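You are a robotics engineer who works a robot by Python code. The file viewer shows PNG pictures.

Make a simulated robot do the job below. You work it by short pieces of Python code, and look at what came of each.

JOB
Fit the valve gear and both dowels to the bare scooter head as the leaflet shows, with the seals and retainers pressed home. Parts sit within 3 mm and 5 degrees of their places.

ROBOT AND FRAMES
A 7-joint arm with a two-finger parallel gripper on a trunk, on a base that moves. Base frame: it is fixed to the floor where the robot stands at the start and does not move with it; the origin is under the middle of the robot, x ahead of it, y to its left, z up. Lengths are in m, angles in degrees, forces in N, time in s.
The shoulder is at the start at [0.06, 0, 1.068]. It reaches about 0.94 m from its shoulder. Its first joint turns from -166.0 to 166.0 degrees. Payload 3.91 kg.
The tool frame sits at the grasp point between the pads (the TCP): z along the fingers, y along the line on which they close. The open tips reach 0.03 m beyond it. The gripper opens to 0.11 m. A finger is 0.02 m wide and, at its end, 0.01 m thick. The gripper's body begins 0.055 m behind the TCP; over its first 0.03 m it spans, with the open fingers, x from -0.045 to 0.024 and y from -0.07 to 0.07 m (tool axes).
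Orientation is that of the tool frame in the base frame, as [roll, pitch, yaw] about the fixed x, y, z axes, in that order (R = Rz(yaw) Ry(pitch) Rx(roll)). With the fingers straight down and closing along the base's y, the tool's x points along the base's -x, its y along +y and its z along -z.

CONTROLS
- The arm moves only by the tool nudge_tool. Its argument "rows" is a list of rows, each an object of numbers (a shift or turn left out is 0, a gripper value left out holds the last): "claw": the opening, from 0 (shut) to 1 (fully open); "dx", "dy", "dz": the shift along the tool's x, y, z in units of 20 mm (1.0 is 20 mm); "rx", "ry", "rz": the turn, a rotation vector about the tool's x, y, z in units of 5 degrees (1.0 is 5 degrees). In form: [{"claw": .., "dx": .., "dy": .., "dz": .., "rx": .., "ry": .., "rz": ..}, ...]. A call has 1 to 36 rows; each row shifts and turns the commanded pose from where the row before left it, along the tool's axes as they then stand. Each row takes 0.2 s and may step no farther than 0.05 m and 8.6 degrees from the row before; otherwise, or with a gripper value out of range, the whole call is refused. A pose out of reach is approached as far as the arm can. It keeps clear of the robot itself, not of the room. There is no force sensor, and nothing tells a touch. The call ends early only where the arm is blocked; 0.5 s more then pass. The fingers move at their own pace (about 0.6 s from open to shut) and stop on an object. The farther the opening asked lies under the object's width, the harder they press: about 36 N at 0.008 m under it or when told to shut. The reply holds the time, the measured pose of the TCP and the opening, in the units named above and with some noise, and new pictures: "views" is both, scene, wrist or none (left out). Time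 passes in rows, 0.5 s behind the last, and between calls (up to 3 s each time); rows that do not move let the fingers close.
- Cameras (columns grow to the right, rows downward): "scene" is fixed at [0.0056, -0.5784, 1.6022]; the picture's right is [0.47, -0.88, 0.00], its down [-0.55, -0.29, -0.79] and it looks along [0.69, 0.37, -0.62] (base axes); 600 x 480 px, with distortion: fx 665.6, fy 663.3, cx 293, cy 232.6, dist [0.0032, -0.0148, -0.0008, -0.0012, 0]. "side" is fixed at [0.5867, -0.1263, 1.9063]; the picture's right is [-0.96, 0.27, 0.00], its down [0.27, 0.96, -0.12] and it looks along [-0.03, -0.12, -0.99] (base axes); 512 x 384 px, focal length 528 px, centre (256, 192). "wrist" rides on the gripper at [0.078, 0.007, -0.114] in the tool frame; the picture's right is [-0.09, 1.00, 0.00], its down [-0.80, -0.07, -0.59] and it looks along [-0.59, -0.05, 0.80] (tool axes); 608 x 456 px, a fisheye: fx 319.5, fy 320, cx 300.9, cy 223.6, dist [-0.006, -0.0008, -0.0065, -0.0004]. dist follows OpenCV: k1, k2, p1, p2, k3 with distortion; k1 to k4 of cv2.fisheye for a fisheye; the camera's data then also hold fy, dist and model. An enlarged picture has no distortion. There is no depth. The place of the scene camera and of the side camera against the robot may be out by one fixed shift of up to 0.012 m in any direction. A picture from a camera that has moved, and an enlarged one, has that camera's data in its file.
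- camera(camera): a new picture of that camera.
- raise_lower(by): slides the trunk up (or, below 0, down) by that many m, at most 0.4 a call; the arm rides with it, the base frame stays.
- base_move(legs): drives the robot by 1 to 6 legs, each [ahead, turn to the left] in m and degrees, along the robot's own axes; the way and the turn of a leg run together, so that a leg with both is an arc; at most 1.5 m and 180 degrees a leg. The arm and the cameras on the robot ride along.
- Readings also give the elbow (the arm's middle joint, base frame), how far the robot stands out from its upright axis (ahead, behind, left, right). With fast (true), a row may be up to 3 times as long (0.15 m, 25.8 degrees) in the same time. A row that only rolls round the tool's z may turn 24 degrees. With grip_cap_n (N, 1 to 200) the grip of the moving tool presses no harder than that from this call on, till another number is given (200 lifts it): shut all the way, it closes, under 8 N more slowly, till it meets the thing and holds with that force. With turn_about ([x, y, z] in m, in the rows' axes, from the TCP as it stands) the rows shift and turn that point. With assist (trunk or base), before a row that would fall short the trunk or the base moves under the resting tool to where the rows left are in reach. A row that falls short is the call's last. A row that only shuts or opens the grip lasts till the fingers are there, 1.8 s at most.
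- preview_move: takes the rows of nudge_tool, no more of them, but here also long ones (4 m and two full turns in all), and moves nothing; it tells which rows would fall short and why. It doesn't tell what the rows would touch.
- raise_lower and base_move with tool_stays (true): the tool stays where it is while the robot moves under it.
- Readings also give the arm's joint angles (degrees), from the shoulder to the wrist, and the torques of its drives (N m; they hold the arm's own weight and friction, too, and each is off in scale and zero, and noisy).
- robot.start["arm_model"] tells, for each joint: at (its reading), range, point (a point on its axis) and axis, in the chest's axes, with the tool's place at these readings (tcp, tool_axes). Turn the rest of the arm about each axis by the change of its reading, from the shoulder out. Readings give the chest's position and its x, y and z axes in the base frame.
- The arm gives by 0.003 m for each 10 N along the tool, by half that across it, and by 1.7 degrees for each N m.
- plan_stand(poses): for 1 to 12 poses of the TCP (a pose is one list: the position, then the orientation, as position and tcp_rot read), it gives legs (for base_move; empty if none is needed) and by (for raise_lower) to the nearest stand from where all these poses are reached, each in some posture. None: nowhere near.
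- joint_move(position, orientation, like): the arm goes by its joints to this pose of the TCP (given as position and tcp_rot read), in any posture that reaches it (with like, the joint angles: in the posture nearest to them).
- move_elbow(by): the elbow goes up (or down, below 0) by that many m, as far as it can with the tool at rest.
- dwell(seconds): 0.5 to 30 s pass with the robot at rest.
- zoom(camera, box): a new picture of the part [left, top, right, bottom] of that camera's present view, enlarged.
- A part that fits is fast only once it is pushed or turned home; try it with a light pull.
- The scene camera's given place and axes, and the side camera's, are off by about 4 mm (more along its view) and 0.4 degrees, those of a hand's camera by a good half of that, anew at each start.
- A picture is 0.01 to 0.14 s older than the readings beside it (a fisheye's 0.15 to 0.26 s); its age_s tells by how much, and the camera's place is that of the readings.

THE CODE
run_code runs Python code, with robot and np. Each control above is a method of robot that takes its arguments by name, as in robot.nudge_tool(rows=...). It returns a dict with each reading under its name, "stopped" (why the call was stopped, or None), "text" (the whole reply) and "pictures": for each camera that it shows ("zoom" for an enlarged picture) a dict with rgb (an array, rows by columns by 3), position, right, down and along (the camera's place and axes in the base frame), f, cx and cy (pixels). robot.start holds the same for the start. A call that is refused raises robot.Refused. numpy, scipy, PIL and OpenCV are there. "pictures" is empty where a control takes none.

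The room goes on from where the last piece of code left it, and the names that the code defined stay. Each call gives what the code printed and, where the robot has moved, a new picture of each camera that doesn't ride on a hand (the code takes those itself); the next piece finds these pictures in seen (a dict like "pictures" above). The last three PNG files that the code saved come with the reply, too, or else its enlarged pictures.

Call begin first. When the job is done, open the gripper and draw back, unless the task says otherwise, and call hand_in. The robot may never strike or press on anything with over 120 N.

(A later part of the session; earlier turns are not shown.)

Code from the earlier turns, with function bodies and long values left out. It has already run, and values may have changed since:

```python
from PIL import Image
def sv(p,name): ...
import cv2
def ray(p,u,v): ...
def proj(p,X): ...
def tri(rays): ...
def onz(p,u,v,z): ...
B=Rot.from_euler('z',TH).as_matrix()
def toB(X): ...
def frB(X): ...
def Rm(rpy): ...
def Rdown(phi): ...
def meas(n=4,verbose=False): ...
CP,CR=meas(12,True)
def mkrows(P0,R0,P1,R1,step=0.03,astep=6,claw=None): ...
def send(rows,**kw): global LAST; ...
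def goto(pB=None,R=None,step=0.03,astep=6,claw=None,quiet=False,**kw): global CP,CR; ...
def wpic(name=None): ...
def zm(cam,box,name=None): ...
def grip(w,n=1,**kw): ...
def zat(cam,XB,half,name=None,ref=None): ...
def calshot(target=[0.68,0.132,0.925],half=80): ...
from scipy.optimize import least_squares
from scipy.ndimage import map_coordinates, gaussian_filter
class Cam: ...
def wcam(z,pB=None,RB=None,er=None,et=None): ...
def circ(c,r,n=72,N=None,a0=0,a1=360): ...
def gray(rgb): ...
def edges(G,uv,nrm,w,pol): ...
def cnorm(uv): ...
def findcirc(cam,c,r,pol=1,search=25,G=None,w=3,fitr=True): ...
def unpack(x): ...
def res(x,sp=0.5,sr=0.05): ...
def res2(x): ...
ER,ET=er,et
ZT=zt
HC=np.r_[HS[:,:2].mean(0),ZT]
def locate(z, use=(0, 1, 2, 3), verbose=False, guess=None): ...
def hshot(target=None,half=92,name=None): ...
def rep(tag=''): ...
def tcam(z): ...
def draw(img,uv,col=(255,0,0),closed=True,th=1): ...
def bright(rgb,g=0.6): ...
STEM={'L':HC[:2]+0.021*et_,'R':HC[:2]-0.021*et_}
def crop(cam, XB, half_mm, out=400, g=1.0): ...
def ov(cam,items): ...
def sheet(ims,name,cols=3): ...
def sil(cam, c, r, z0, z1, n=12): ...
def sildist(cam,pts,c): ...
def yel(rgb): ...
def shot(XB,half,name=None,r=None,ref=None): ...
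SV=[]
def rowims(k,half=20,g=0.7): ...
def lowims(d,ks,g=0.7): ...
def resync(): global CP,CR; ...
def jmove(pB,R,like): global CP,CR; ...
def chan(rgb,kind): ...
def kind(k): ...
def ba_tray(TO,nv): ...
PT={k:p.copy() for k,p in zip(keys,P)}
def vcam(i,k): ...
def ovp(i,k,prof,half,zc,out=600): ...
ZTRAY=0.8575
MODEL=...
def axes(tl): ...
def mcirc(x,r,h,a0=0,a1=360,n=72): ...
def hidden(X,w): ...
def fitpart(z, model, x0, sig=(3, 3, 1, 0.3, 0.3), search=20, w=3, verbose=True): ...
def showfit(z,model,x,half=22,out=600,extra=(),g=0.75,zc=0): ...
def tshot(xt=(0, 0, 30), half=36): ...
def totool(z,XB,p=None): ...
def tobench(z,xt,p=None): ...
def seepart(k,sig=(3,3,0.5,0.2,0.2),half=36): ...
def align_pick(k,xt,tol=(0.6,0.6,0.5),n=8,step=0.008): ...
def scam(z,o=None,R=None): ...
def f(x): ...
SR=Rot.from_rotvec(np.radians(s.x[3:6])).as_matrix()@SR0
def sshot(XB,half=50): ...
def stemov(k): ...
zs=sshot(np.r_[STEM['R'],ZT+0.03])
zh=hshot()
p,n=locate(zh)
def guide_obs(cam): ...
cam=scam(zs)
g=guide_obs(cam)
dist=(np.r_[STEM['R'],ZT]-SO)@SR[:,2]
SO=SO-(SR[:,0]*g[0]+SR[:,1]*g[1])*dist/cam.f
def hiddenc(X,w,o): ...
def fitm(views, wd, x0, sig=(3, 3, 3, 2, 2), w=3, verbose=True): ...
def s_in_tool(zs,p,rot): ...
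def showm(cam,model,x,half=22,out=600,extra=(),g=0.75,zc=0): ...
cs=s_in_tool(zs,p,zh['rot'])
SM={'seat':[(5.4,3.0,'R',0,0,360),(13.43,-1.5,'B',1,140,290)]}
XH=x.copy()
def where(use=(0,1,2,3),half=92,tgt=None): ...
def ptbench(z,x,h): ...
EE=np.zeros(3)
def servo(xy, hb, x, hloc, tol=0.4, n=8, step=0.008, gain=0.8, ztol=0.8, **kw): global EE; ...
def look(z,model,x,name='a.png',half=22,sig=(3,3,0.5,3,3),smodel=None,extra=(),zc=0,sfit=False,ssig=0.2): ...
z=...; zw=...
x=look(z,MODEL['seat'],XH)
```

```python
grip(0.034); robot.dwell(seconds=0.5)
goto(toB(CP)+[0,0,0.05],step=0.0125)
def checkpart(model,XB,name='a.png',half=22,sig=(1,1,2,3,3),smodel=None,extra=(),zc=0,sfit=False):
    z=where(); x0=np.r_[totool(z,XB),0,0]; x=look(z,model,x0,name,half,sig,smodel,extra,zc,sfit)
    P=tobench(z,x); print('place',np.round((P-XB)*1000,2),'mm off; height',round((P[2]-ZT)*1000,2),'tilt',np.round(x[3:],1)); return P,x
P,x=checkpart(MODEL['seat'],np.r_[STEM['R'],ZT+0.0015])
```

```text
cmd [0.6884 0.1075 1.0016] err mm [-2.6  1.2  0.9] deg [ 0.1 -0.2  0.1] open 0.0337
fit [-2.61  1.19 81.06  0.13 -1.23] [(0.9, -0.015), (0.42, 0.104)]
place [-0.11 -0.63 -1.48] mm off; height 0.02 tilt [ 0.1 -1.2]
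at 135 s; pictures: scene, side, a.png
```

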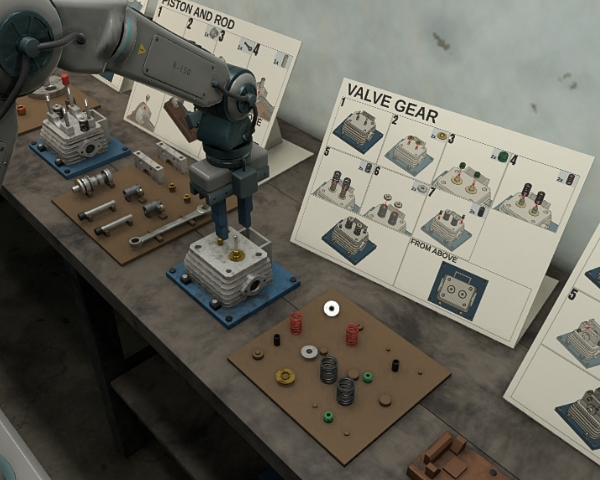

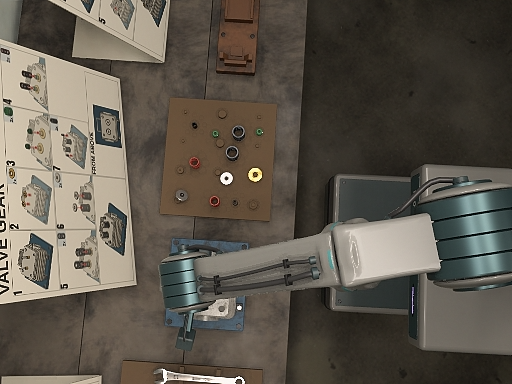

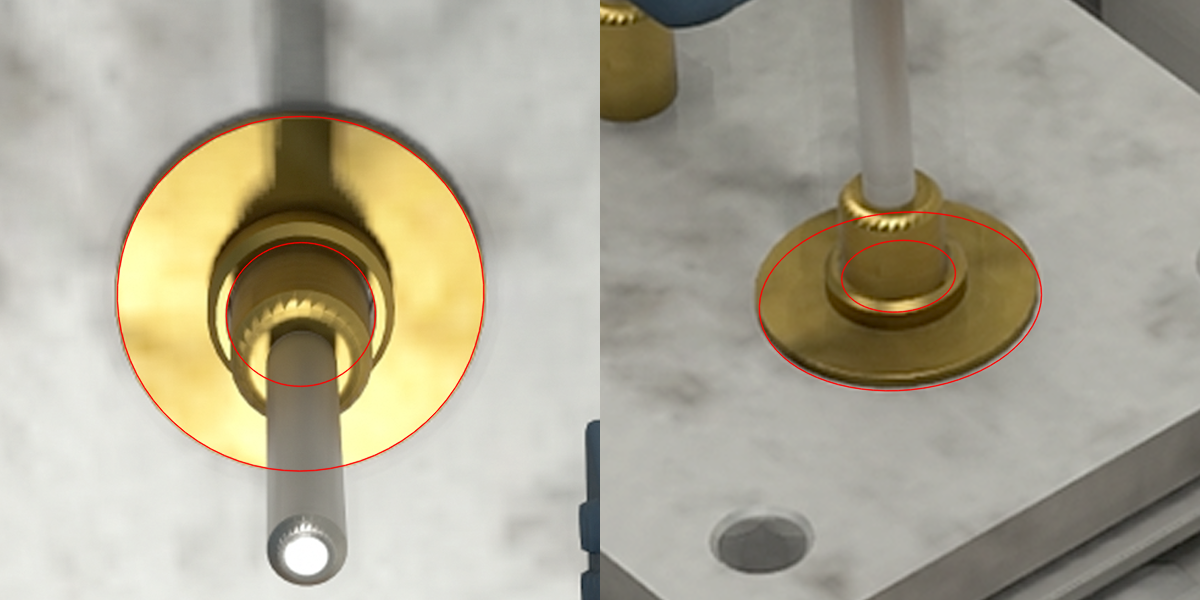

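```python
ZSAFE=1.015
def over(xy,phi=None,z=ZSAFE):
    p=toB(CP)
    if p[2]<z-0.001: goto(np.r_[p[:2],z],quiet=True)
    goto(np.r_[xy,z],None if phi is None else Rdown(phi),astep=8,quiet=True)
def align_pick(k,xt,tol=(0.8,0.6,0.7),n=8,step=0.008,model=None,gain=0.8):
    xt=np.array(xt,float); RB=B.T@CR; tgt=PT[k][:3]-RB@xt/1000; e=np.zeros(3); model=model or MODEL[kind(k)]
    for i in range(n):
        goto(tgt-gain*e,quiet=True,step=step)
        z=tshot(xt); x0=np.r_[totool(z,PT[k]),0,0]; x,q=fitpart(z,model,x0,(3,3,0.12,0.3,0.3),search=30,verbose=False)
        true=PT[k][:3]-(B.T@z['rot'])@x[:3]/1000; e=true-toB(CP)
        print(i,'part in tool',np.round(x,2),q,'e',np.round(e*1000,2),'read',np.round(toB(z['pos']-CP)*1000,1))
        if np.all(np.abs(x[:3]-xt)<tol): break
    return z,x
def close(cap=10):
    r=robot.nudge_tool(rows=[{'claw':0.0}],grip_cap_n=cap); print('closed',r['opening'],r['stopped']); return r
k='seatB'
over(PT[k][:2],90); goto(np.r_[PT[k][:2],PT[k][2]+0.045])
z,x=seepart(k)
z,x=align_pick(k,[0,0,26.2])
im1=showfit(z,MODEL['seat'],x,22).rgb
close(10)
goto(toB(CP)+[0,0,0.012],step=0.004); goto(toB(CP)+[0,0,0.03],step=0.015)
z=tshot(x); x,q=fitpart(z,MODEL['seat'],x,(3,3,1,3,3),search=15); print(z['open'])
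sheet([im1,showfit(z,MODEL['seat'],x,22).rgb],'a.png',2)
XH=x.copy()
```

```text
cmd [ 0.6124 -0.0911  0.911 ] err mm [-0.  -2.3  2.2] deg [ 0.1 -0.2  0.1] open 0.0337
fit [ 2.56  0.03 45.79  0.03  0.12] [(0.94, -0.026), (1.0, 0.001)]
 expected [ 1.25  0.02 45.63  0.    0.  ]
0 part in tool [-0.46  0.58 26.73  0.09 -0.09] [(0.96, -0.002), (0.75, -0.023)] e [-0.67  0.41  0.53] read [-0.4 -0.3  1.2]
closed 0.0266 None
cmd [ 0.6124 -0.0911  0.9042] err mm [ 0.  -0.1 -0.6] deg [ 0.1 -0.1  0.1] open 0.0266
cmd [ 0.6124 -0.0911  0.9342] err mm [0.5 0.1 0.5] deg [ 0.1 -0.2  0.1] open 0.0266
fit [-0.91  0.07 27.14  1.35  0.24] [(0.58, -0.011), (0.43, 0.014)]
0.0266
at 144 s; pictures: scene, side, a.png
```

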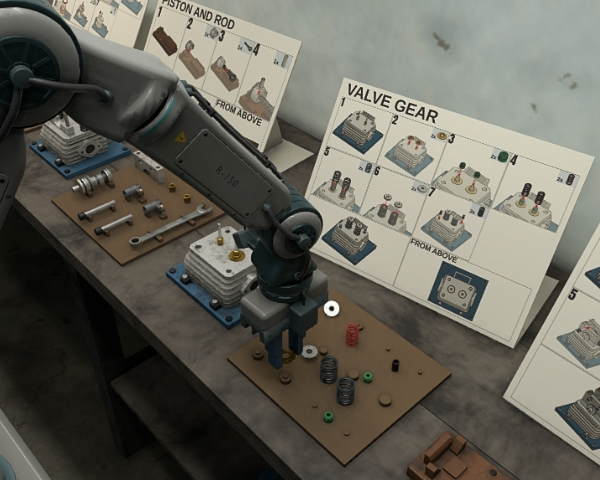

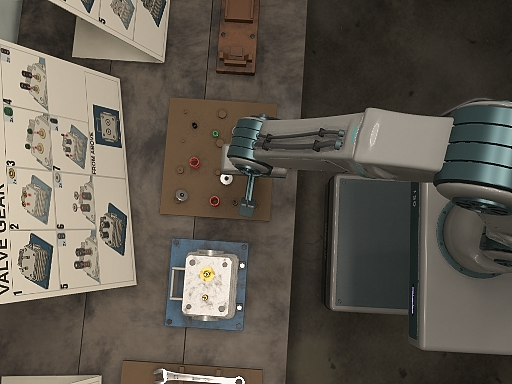

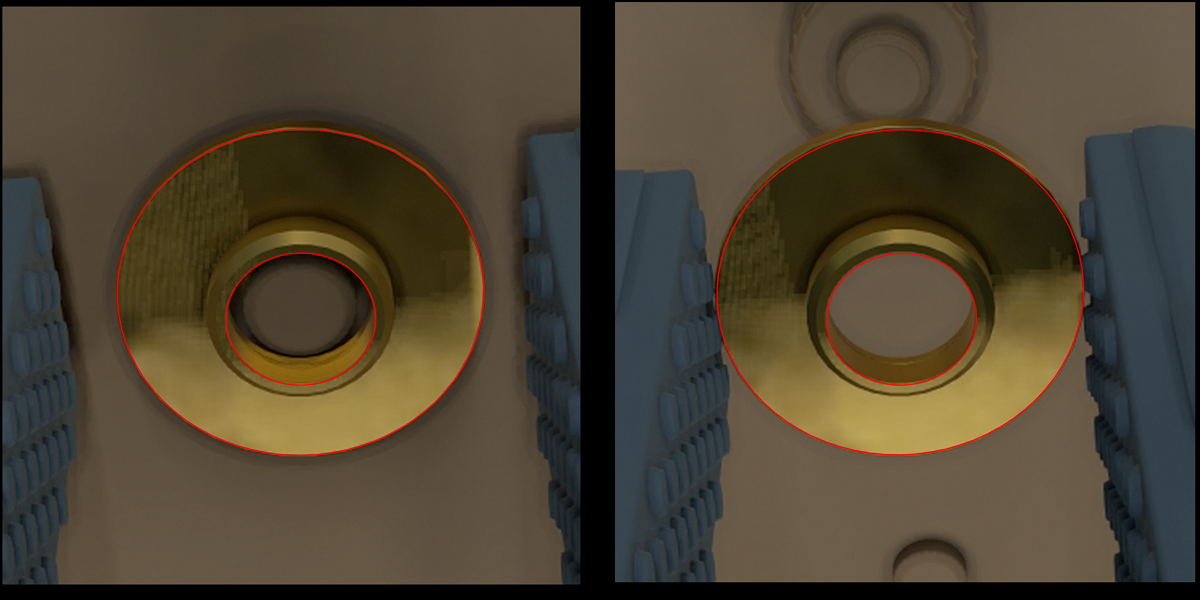

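```python
over(STEM['L'],90); EE=np.zeros(3)
z,off=servo(STEM['L'],50,XH,-1.5,n=1,step=0.015)
XH=look(z,MODEL['seat'],XH,smodel=SM['seat'],sfit=True,sig=(3,3,2,3,3))
```

```text
h 50.3 off [-1.54  0.73  0.33] e [-1.54  0.73  0.33] holes 2 T [-19.35  -7.8 ]
fit [-0.54  0.07 26.62  1.01 -0.18] [(0.88, -0.051), (0.99, 0.078)]
fit [-0.24  0.06 26.1   1.74 -0.45] [(60, 0.75, -0.14), (72, 1.0, 0.05), (63, 0.7, 0.01), (46, 0.7, -0.07)]
at 150 s; pictures: scene, side, a.png
```

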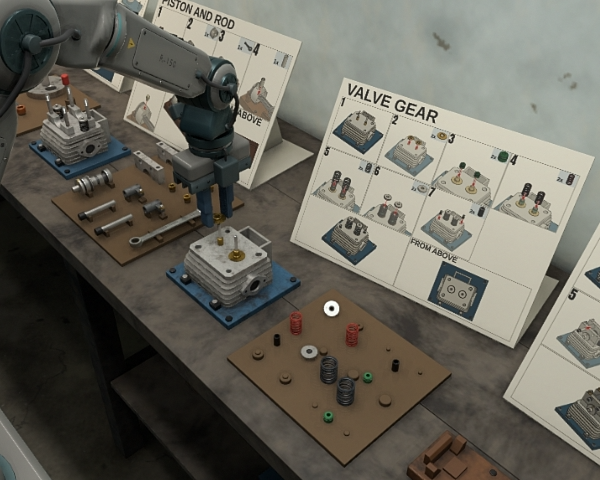

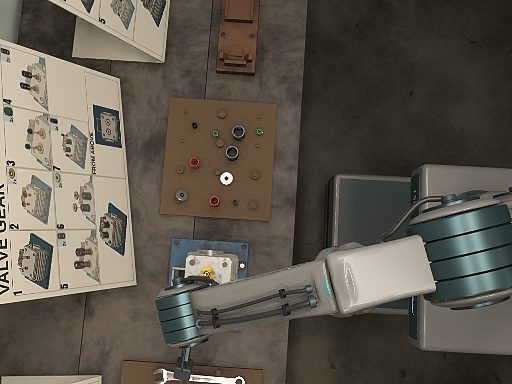

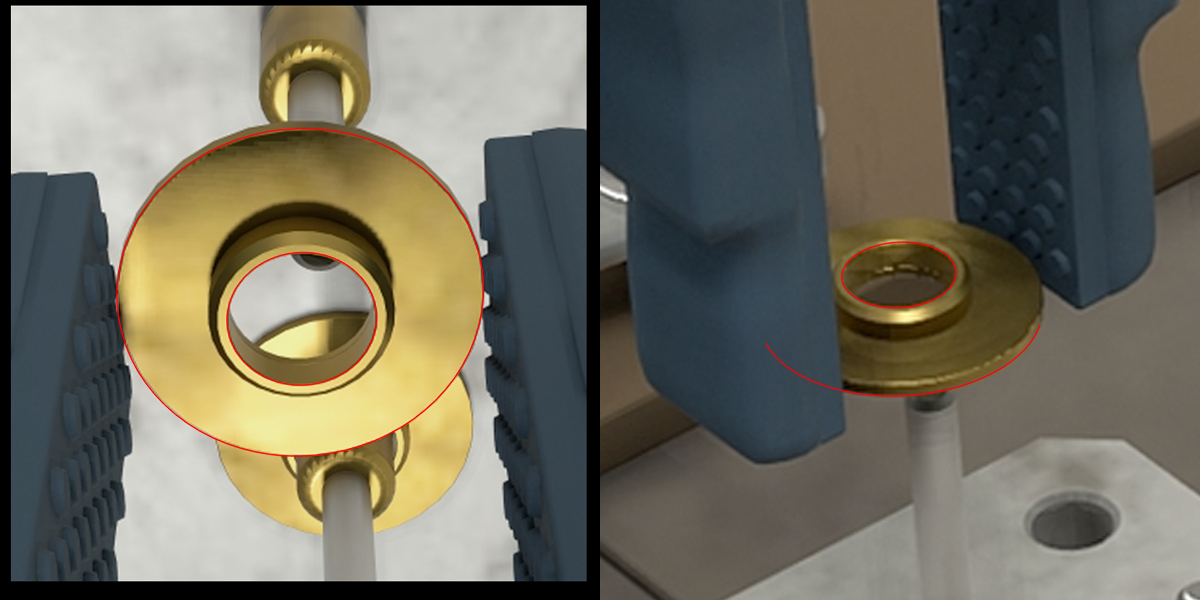

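```python
z,off=servo(STEM['L'],44,XH,-1.5,tol=1.0)
z,off=servo(STEM['L'],14.5,XH,-1.5,tol=0.4)
for hb in (10.5,7.0,3.8):
    z,off=servo(STEM['L'],hb,XH,-1.5,n=1,step=0.002)
    zw=tshot(XH); x1,q=fitpart(zw,MODEL['seat'],XH,(3,3,0.5,3,3),search=0,w=6)
    if abs(x1[2]-26.4)>1.5 or np.abs(x1[3:]).max()>5: print('shifted'); break
x=look(z,MODEL['seat'],XH)
```

```text
h 43.9 off [-0.58  0.71 -0.09] e [-1.81  1.29  0.17] holes 2 T [-19.77  -7.7 ]
  h 15.0 off [1.81 1.68 0.46] e [0.36 2.72 0.6 ] holes 2 T [-20.15  -7.42]
  h 14.8 off [ 0.2  -0.25  0.32] e [0.49 1.92 0.8 ] holes 2 T [-19.81  -7.63]
  h 9.7 off [ 1.01 -0.27 -0.83] e [ 1.4   1.26 -0.19] holes 2 T [-19.96  -7.38]
fit [-0.71 -0.14 25.89  6.69  0.69] [(0.73, 0.01), (0.51, -0.037)]
shifted
fit [-0.5   0.41 25.15  3.67 -2.15] [(0.54, 0.03), (0.67, -0.042)]
at 156 s; pictures: scene, side, a.png
```

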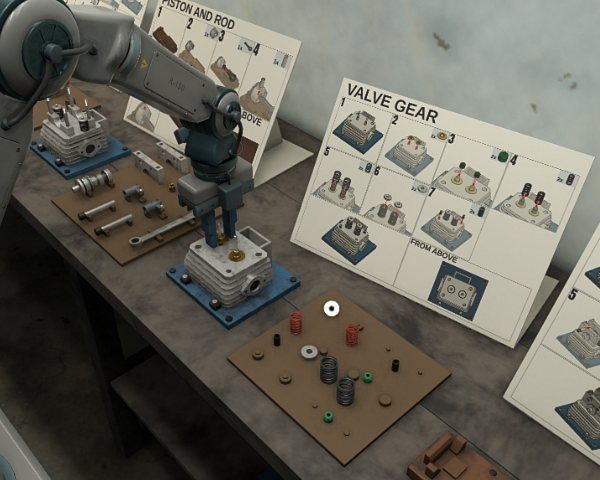

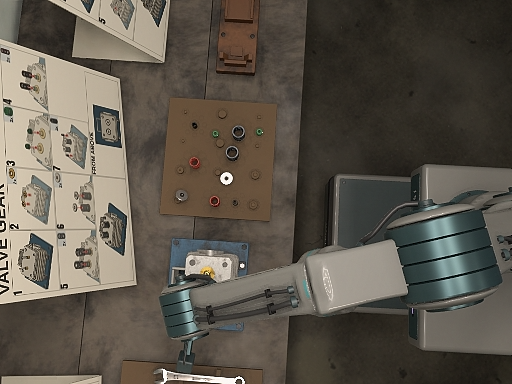

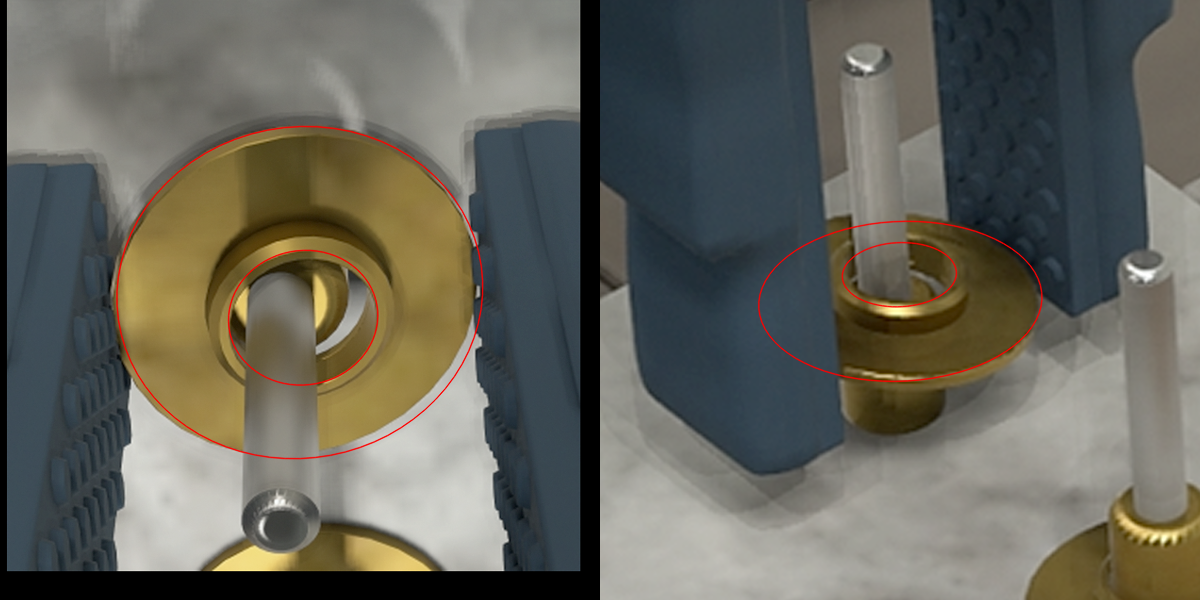

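```python
best=None
zw=look.zw; cs=look.cs
for t in (8,12,16):
    x0=np.array([0.3,0,24.3,t,0]); x1,q=fitpart(zw,[(13.43,0,'B',1,60,300),(5.4,3.0,'R',0,0,360)],x0,(3,3,1,5,5),search=10,w=5)
x1=fitm([(tcam(zw),[(13.43,0,'B',1,100,260),(5.4,3.0,'R',0,0,360),(6.7,0,'R',1,-80,80)],0.15),(cs,SM['seat'],0.2)],zw['open'],x1,sig=(3,3,3,8,8),w=5)
sheet([showm(tcam(zw),MODEL['seat'],x1,18).rgb,showm(cs,SM['seat'],x1,extra=[(13.43,0)]).rgb],'a.png',2)
print((ptbench(z,x1,-1.5)-np.r_[STEM['L'],ZT])*1000,(ptbench(z,x1,3)-np.r_[STEM['L'],ZT])*1000)
```

```text
fit [ 0.75  0.3  23.21  9.44  1.05] [(0.78, -0.015), (0.69, 0.041)]
fit [ 0.75  0.3  23.19  9.45  1.05] [(0.82, -0.013), (0.75, 0.035)]
fit [ 0.87  0.62 22.75 11.78  2.5 ] [(0.68, 0.015), (0.53, -0.044)]
fit [ 0.36  0.37 23.98 10.8  -0.08] [(65, 0.8, 0.01), (72, 0.47, -0.02), (72, 0.71, 0.13), (64, 0.08, -0.62), (45, 0.64, 0.01)]
[ 1.0793  0.3355 11.8121] [ 1.9148  0.3358 16.2338]
at 156 s; pictures: a.png
```

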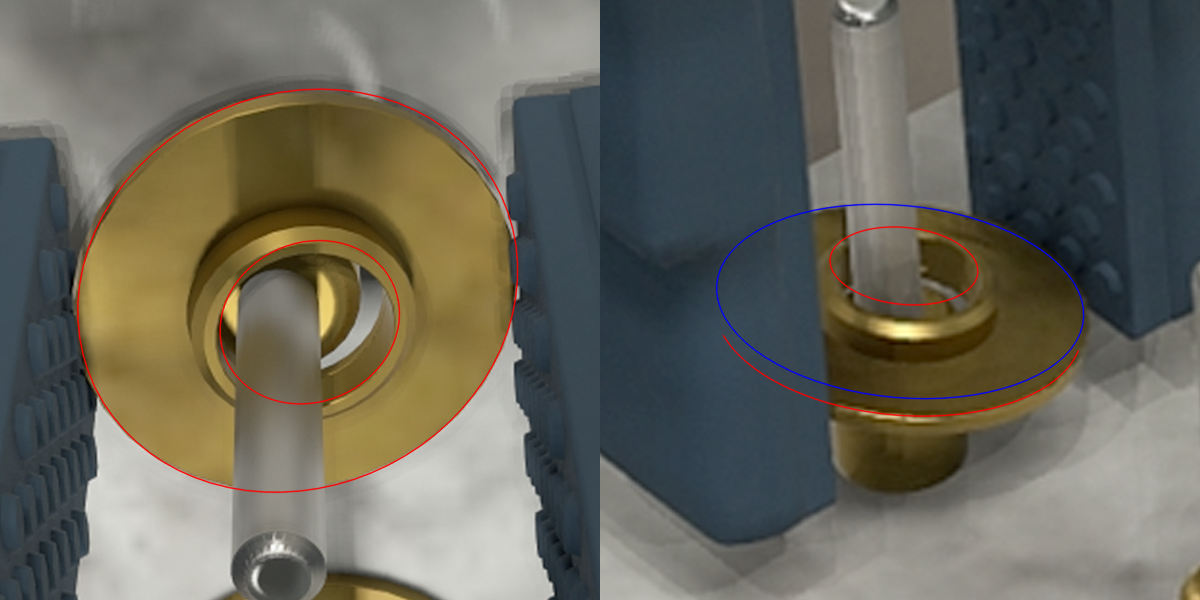

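```python
XH=x1.copy(); XH[1]=0.15
z,off=servo(STEM['L']+[-0.0001,0],12.3,XH,-1.5,tol=0.35,ztol=0.6,step=0.002,n=10)
x=look(z,MODEL['seat'],XH,sig=(3,3,0.5,2,2))
```

```text
h 12.8 off [ 0.31 -0.23  0.49] e [1.43 0.78 0.34] holes 2 T [-19.72  -7.31]
  h 11.5 off [-0.4   0.67 -0.79] e [ 0.74  1.3  -0.52] holes 2 T [-20.09  -7.34]
  h 12.5 off [0.47 0.07 0.2 ] e [ 1.06  1.11 -0.22] holes 2 T [-19.88  -7.39]
  h 12.5 off [0.43 0.1  0.17] e [1.28 0.99 0.  ] holes 2 T [-19.86  -7.49]
  h 12.3 off [-0.31  0.94 -0.04] e [ 0.72  1.73 -0.04] holes 2 T [-19.76  -7.5 ]
  h 12.3 off [-0.25  0.91  0.04] e [0.32 2.29 0.01] holes 2 T [-19.96  -7.35]
  h 12.1 off [ 0.27 -0.2  -0.22] e [ 0.52  1.64 -0.22] holes 2 T [-19.97  -7.  ]
fit [-0.23  0.   23.95 11.81  1.15] [(0.66, 0.018), (0.81, -0.035)]
at 163 s; pictures: scene, side, a.png
```

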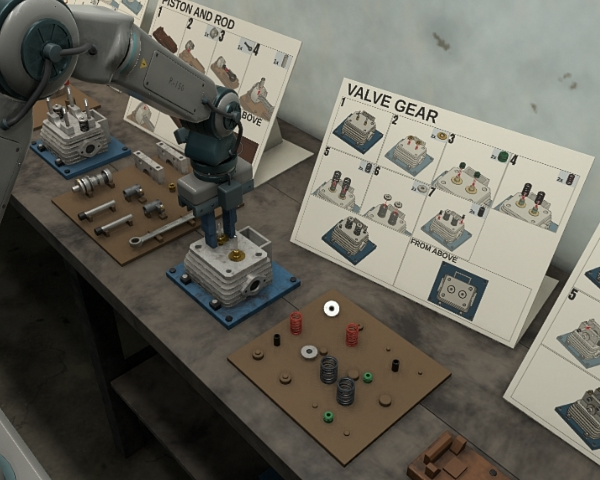

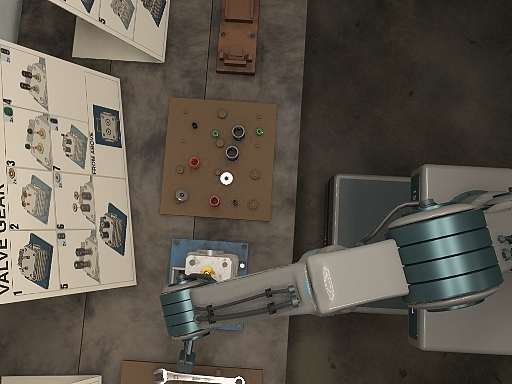

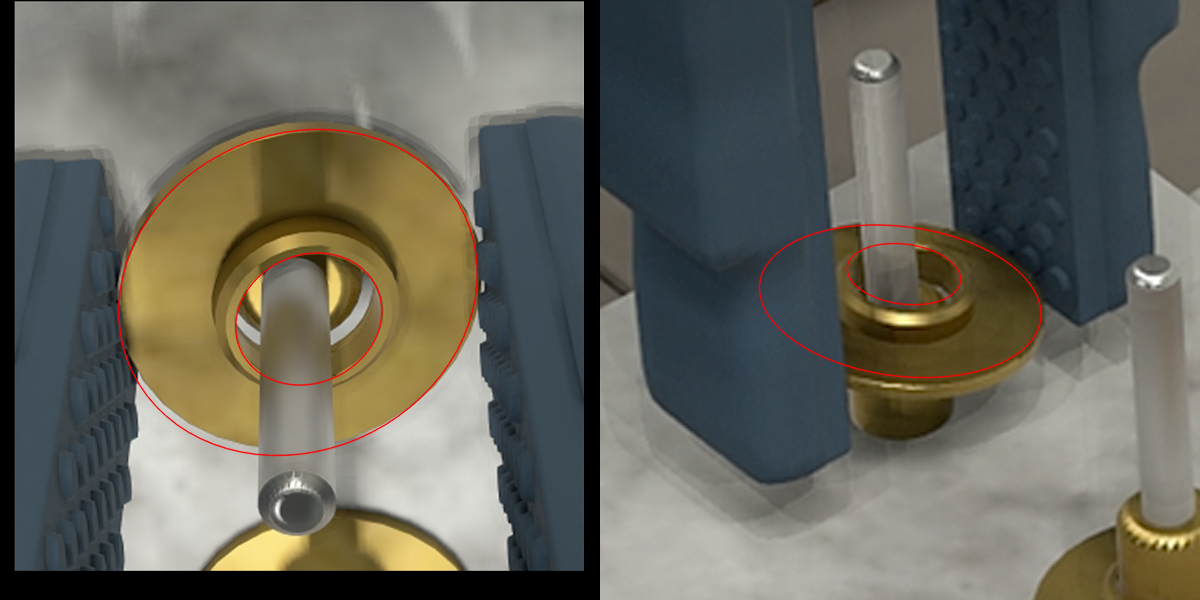

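```python
grip(0.034); z=where()
x=look(z,MODEL['seat'],np.r_[totool(z,np.r_[STEM['L'],ZT+0.0015]),0,0],sig=(1,1,0.3,2,2),half=24,zc=-4)
```

```text
fit [ 1.6  -0.54 36.    0.58 -1.58] [(0.06, -0.014), (0.25, -0.034)]
at 165 s; pictures: scene, side, a.png
```

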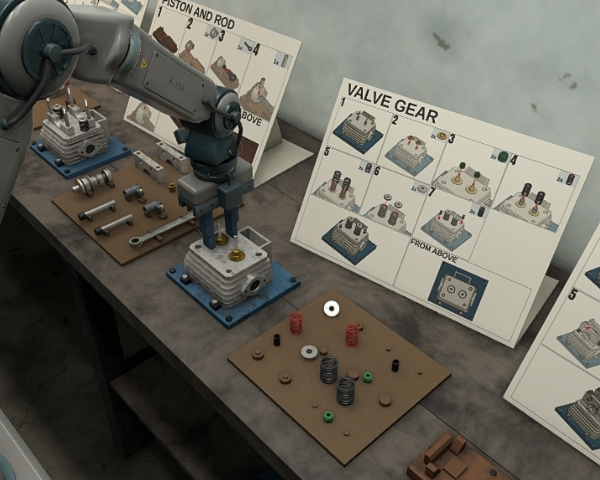

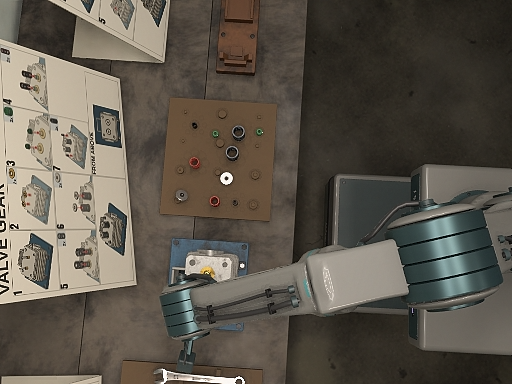

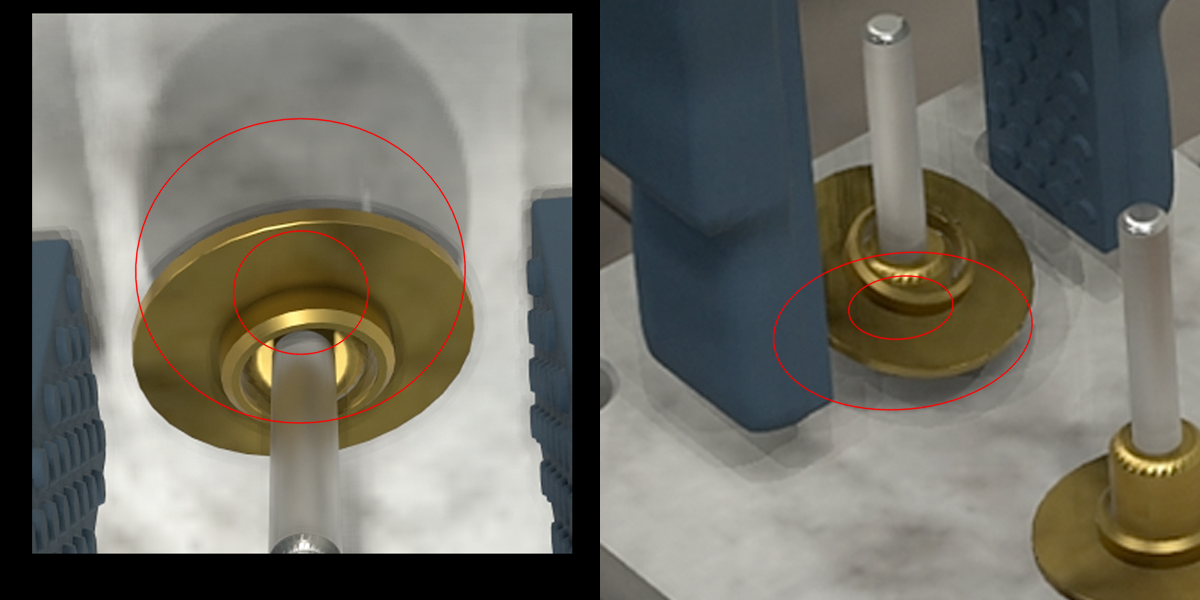

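```python
goto(toB(CP)+[0,0,0.045],step=0.0125)
z=where(); XB=np.r_[STEM['L']+[0,-0.0005],ZT+0.0105]; x0=np.r_[totool(z,XB),3,20]
zw=tshot(x0); zs=sshot(XB); cs=s_in_tool(zs,z['p'],z['rot'])
mo=[(13.43,0,'B',1,100,260),(13.43,-1.5,'B',1,-70,70),(5.4,3.0,'R',0,0,360)]
for ty in (-20,20):
    x0[4]=ty; x1,q=fitpart(zw,mo,x0,(3,3,1,5,5),search=15,w=6)
    if ty==-20: xa=x1
sheet([showm(tcam(zw),mo,xa,18).rgb,showm(cs,mo,xa,extra=[(13.43,0)]).rgb,showm(tcam(zw),mo,x1,18).rgb,showm(cs,mo,x1,extra=[(13.43,0)]).rgb],'a.png',2)
for xx in (xa,x1): print((tobench(z,xx)-np.r_[STEM['L'],ZT])*1000,(B.T@z['rot'])@axes(xx[3:5])[2])
```

```text
cmd [0.6884 0.1469 1.0033] err mm [-0.8  1.7 -0.9] deg [ 0.2 -0.2  0.1] open 0.0341
fit [  0.29   0.75  70.82   5.02 -22.92] [(0.24, -0.024), (0.64, -0.005), (0.69, 0.017)]
fit [ 0.62  0.81 72.31  5.32 20.28] [(0.88, 0.003), (0.61, -0.009), (0.58, -0.032)]
[-0.045  -0.7597 11.9302] [0.0813 0.3859 0.919 ]
[ 0.0131 -0.4279 10.4444] [ 0.0882 -0.3493  0.9329]
at 167 s; pictures: scene, side, a.png
```

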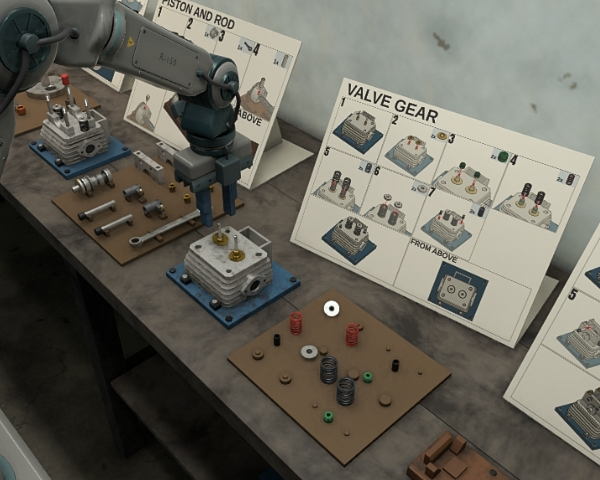

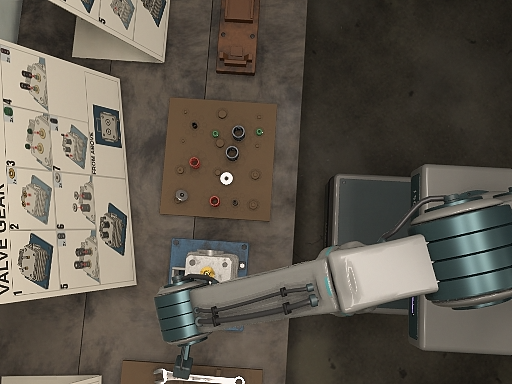

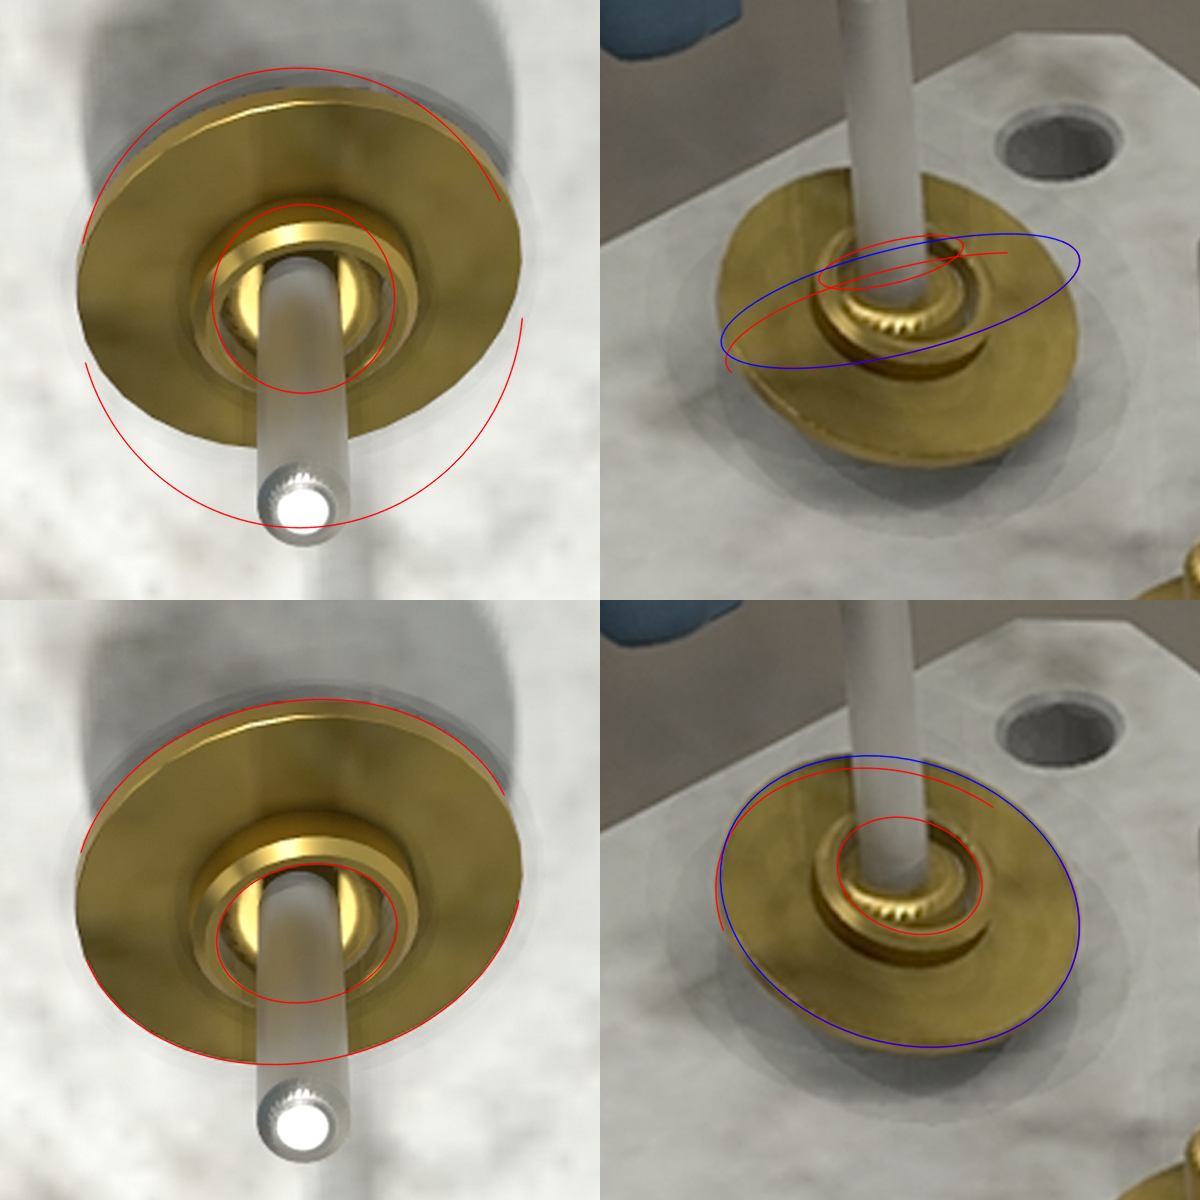

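```python
grip(0.0)
tip=np.array([0,0,30.,0,0]); xy=STEM['L']+[-0.001,0.0187]
goto(np.r_[xy,toB(CP)[2]],quiet=True)
z,off=servo(xy,19,tip,0,tol=0.7,step=0.01)
ims=[]
def sview(XB,half=25,out=400,g=0.8):
    zs=sshot(XB); return crop(scam(zs),np.array(XB[:3]),half,out,g)
XB=np.r_[STEM['L'],ZT+0.012]
ims.append(sview(XB).rgb)
for hb in (14.5,12.5):
    z,off=servo(xy,hb,tip,0,n=1,step=0.0015); ims.append(sview(XB).rgb)
sheet(ims,'a.png')
```

```text
h 20.5 off [-0.26  0.93  1.53] e [0.16 2.24 1.36] holes 2 T [-20.21  -7.74]
  h 19.5 off [0.61 0.37 0.52] e [0.73 2.17 1.61] holes 2 T [-19.9   -7.53]
  h 19.3 off [ 0.43 -1.05  0.28] e [1.01 0.69 1.57] holes 2 T [-19.93  -7.49]
  h 19.2 off [-0.24 -0.19  0.2 ] e [0.57 0.36 1.46] holes 2 T [-20.09  -7.57]
  h 14.4 off [-0.64  0.98 -0.13] e [-0.19  1.26  1.03] holes 2 T [-19.89  -7.5 ]
  h 12.2 off [ 0.19  0.37 -0.32] e [0.04 1.38 0.51] holes 2 T [-20.43  -7.45]
at 177 s; pictures: scene, side, a.png
```

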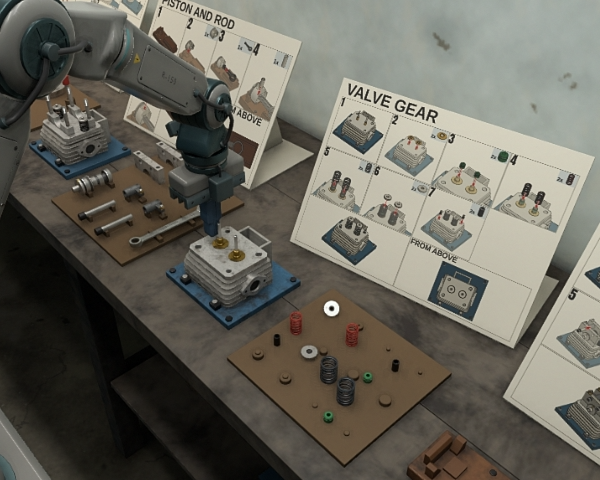

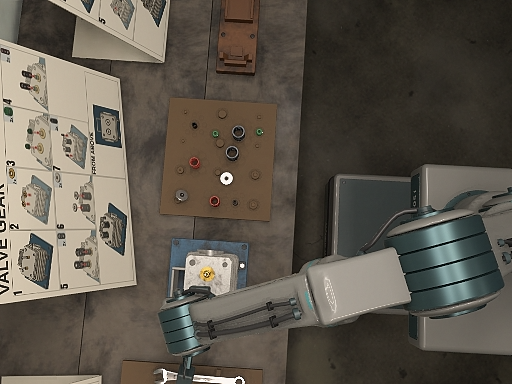

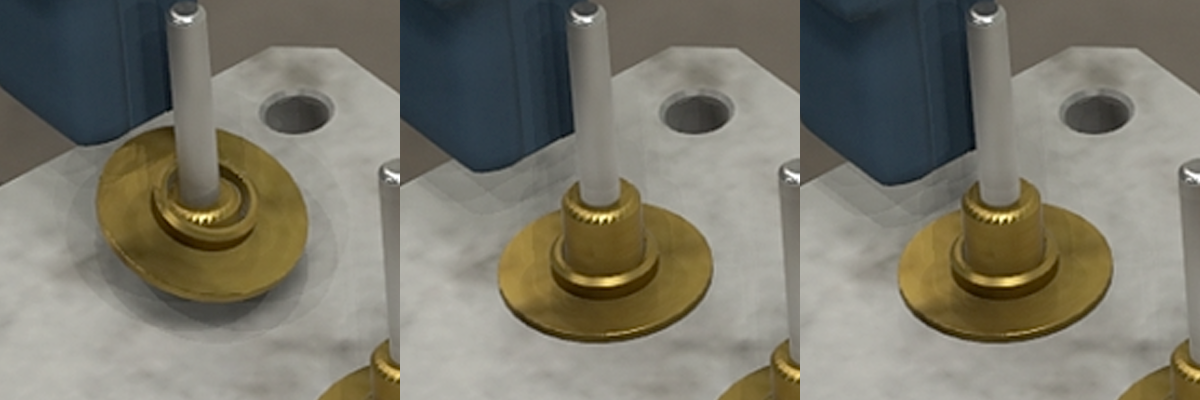

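```python
goto(toB(CP)+[0,0.003,0.0],quiet=True)
over(toB(CP)[:2]); grip(0.020)
def ortho(cam,zz,n0=0.58,n1=0.79,t0=-0.23,t1=0.0,s=5000):
    N,Tt=np.meshgrid(np.arange(n0,n1,1/s),np.arange(t1,t0,-1/s)); uv=cam.pr(np.c_[N.ravel(),Tt.ravel(),np.full(N.size,zz)]).astype(np.float32)
    im=cv2.remap(cam.rgb,uv[:,0].reshape(N.shape),uv[:,1].reshape(N.shape),cv2.INTER_CUBIC)
    return np.ascontiguousarray(bright(im,0.7)),(lambda P:np.c_[(np.atleast_2d(P)[:,0]-n0)*s,(t1-np.atleast_2d(P)[:,1])*s])
za=SV[0]['all']; im,tp=ortho(wcam(za,za['p']),ZTRAY+0.005)
def foot(c,phi,w,col=(255,255,0)):
    a=np.radians(phi); ex=np.array([np.cos(a),np.sin(a)]); ey=np.array([np.sin(a),-np.cos(a)])
    for sg in (-1,1):
        draw(im,tp(np.array([c[:2]+ex*u+ey*sg*v for u,v in [(-.01,w/2),(.01,w/2),(.01,w/2+.0105),(-.01,w/2+.0105)]])),col)
for k,ph,w in [('sealA',90,.02),('sealB',113,.02),('redA',90,.025),('redB',90,.025),('outA',90,.031),('outB',90,.031),('retA',150,.032),('dowA',90,.017),('dowB',90,.017)]: foot(PT[k],ph,w); draw(im,tp(circ(PT[k][:3],{'sea':6.6,'red':8.85,'out':12.1,'ret':12.5,'dow':5}[k[:3]]/1000)),(0,255,255))
Image.fromarray(im).save('a.png')
```

```text
at 180 s; pictures: scene, side, a.png
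```

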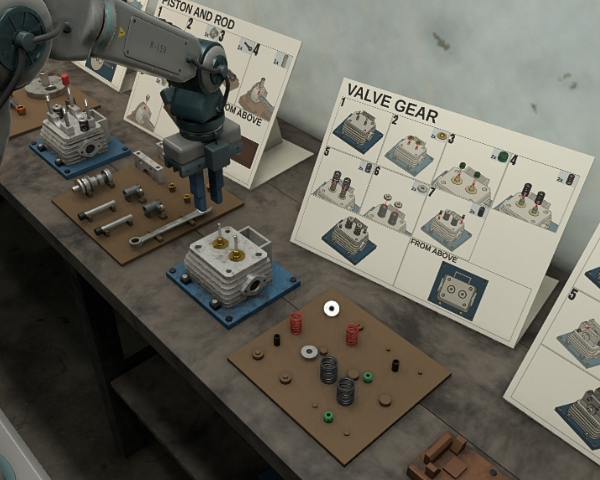

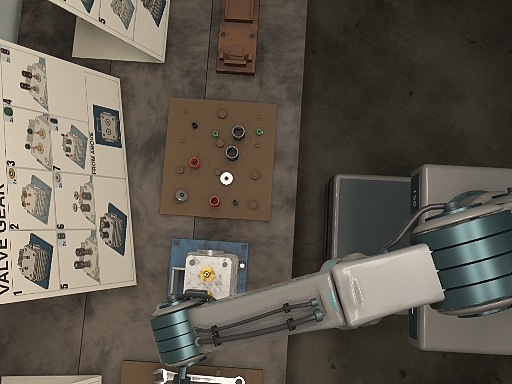

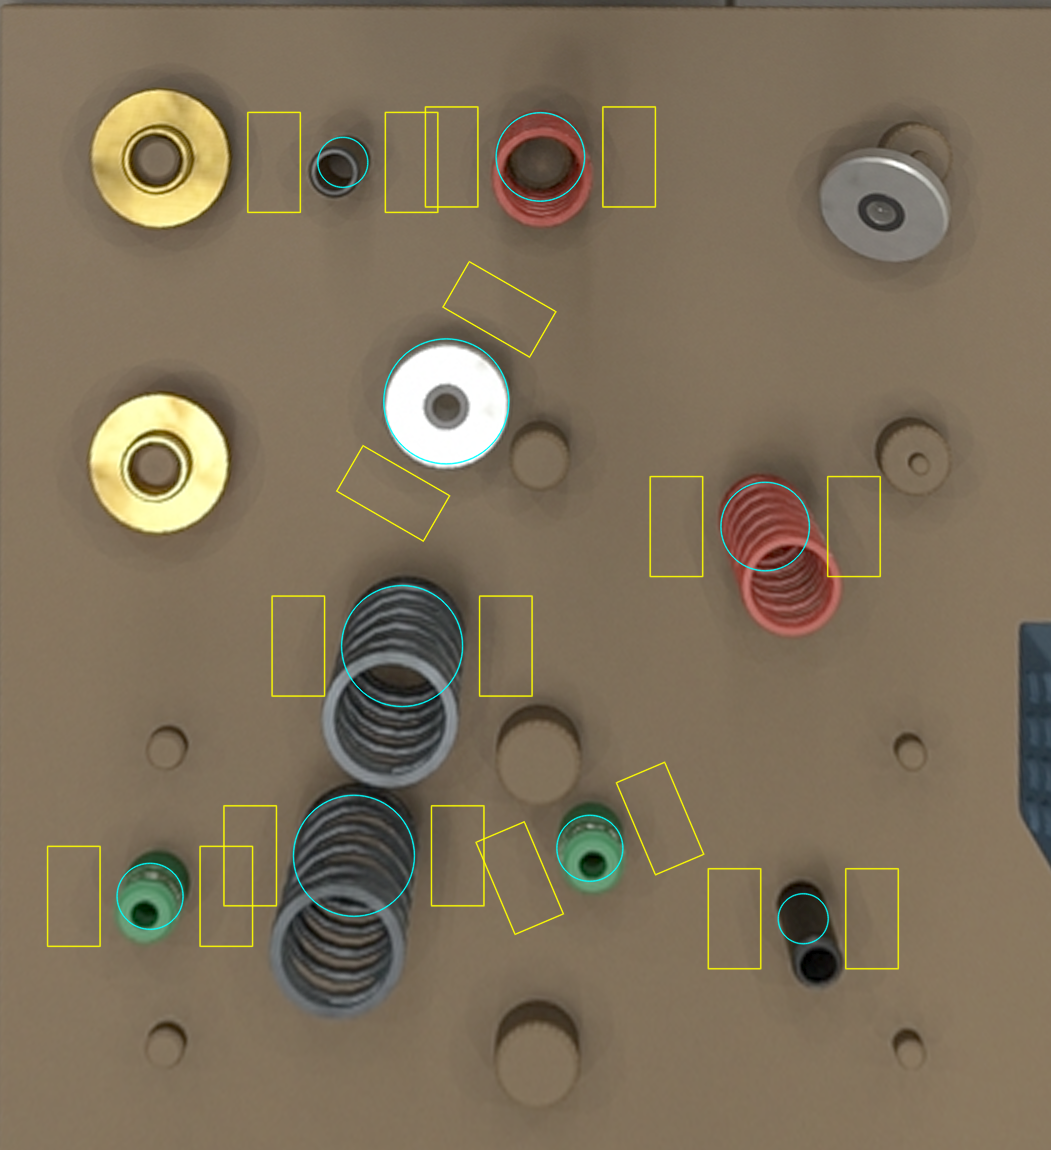

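```python
k='sealA'
over(PT[k][:2],90); goto(np.r_[PT[k][:2],PT[k][2]+0.040])
z,x=seepart(k,sig=(3,3,0.12,0.2,0.2))
z,x=align_pick(k,[0,0,22.0])
sheet([showfit(z,MODEL['seal'],x,16,extra=[(6.6,-10)]).rgb],'a.png',1)
```

```text
cmd [ 0.6099 -0.1792  0.9075] err mm [ 0.2 -0.3 -0.1] deg [ 0.1 -0.2  0.2] open 0.0199
fit [-2.17 -0.52 41.75  0.   -0.05] [(1.0, 0.018), (0.64, -0.017)]
 expected [ 0.14 -0.49 39.86  0.    0.  ]
0 part in tool [-2.23 -2.13 24.93  0.02 -0.18] [(1.0, 0.015), (0.65, -0.022)] e [2.04 2.19 2.94] read [1.6 1.4 1.4]
1 part in tool [ 0.85 -0.25 20.55  0.01  0.13] [(1.0, -0.008), (0.61, -0.066)] e [1.85 0.87 0.9 ] read [2.  0.1 1.7]
2 part in tool [-0.65 -0.24 21.79  0.03  0.11] [(1.0, -0.014), (0.64, -0.073)] e [1.64 1.3  0.51] read [1.7 2.2 0.8]
at 188 s; pictures: scene, side, a.png
```

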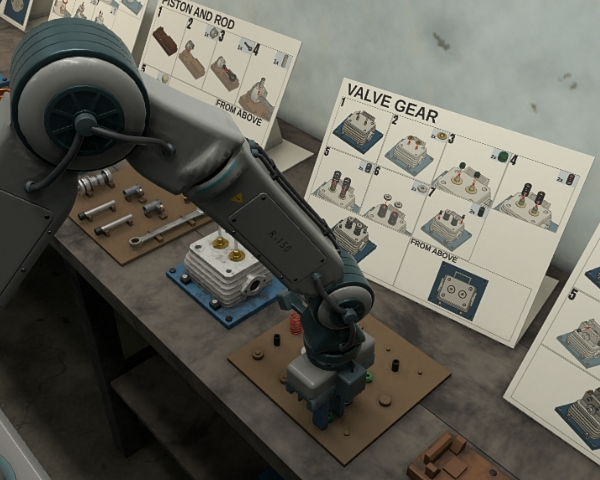

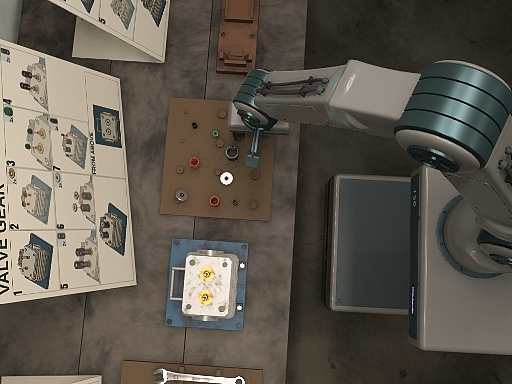

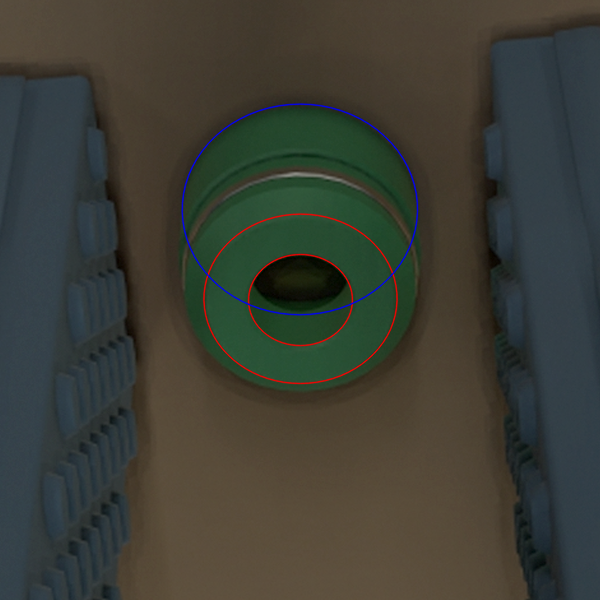

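```python
close(25)
goto(toB(CP)+[0,0,0.012],step=0.004,quiet=True)
zw=tshot(x); x,q=fitpart(zw,MODEL['seal'],x,(3,3,0.3,1,1),search=15); print(zw['open']); XH=x.copy()
over(STEM['R'],70); EE=np.zeros(3)
z,off=servo(STEM['R'],48,XH,-10,n=1,step=0.015)
SM['seal']=[(2.77,0,'G',1,0,360),(6.6,-10,'R',1,120,240)]
MODEL['seal']=[(2.77,0,'G',1,0,360),(5.1,0,'G',-1,0,360),(6.6,-10,'R',1,-70,70)]
XH=look(z,MODEL['seal'],XH,half=13,smodel=SM['seal'],sfit=True,sig=(3,3,1,2,2),zc=6)
```

```text
closed 0.0124 None
fit [ 0.23 -0.23 22.03 -1.25 -0.42] [(0.97, 0.015), (0.58, -0.04)]
0.0124
  h 49.2 off [1.15 2.31 1.24] e [1.15 2.31 1.24] holes 3 T [-19.21  -7.83]
fit [ 0.56 -0.24 21.57 -2.73 -2.78] [(1.0, 0.036), (0.67, -0.018), (1.0, 0.005)]
fit [ 0.6  -0.28 21.5  -2.93 -2.61] [(72, 1.0, 0.04), (72, 0.67, -0.02), (66, 1.0, -0.02), (58, 0.45, -0.01), (61, 0.7, -0.11)]
at 196 s; pictures: scene, side, a.png
```

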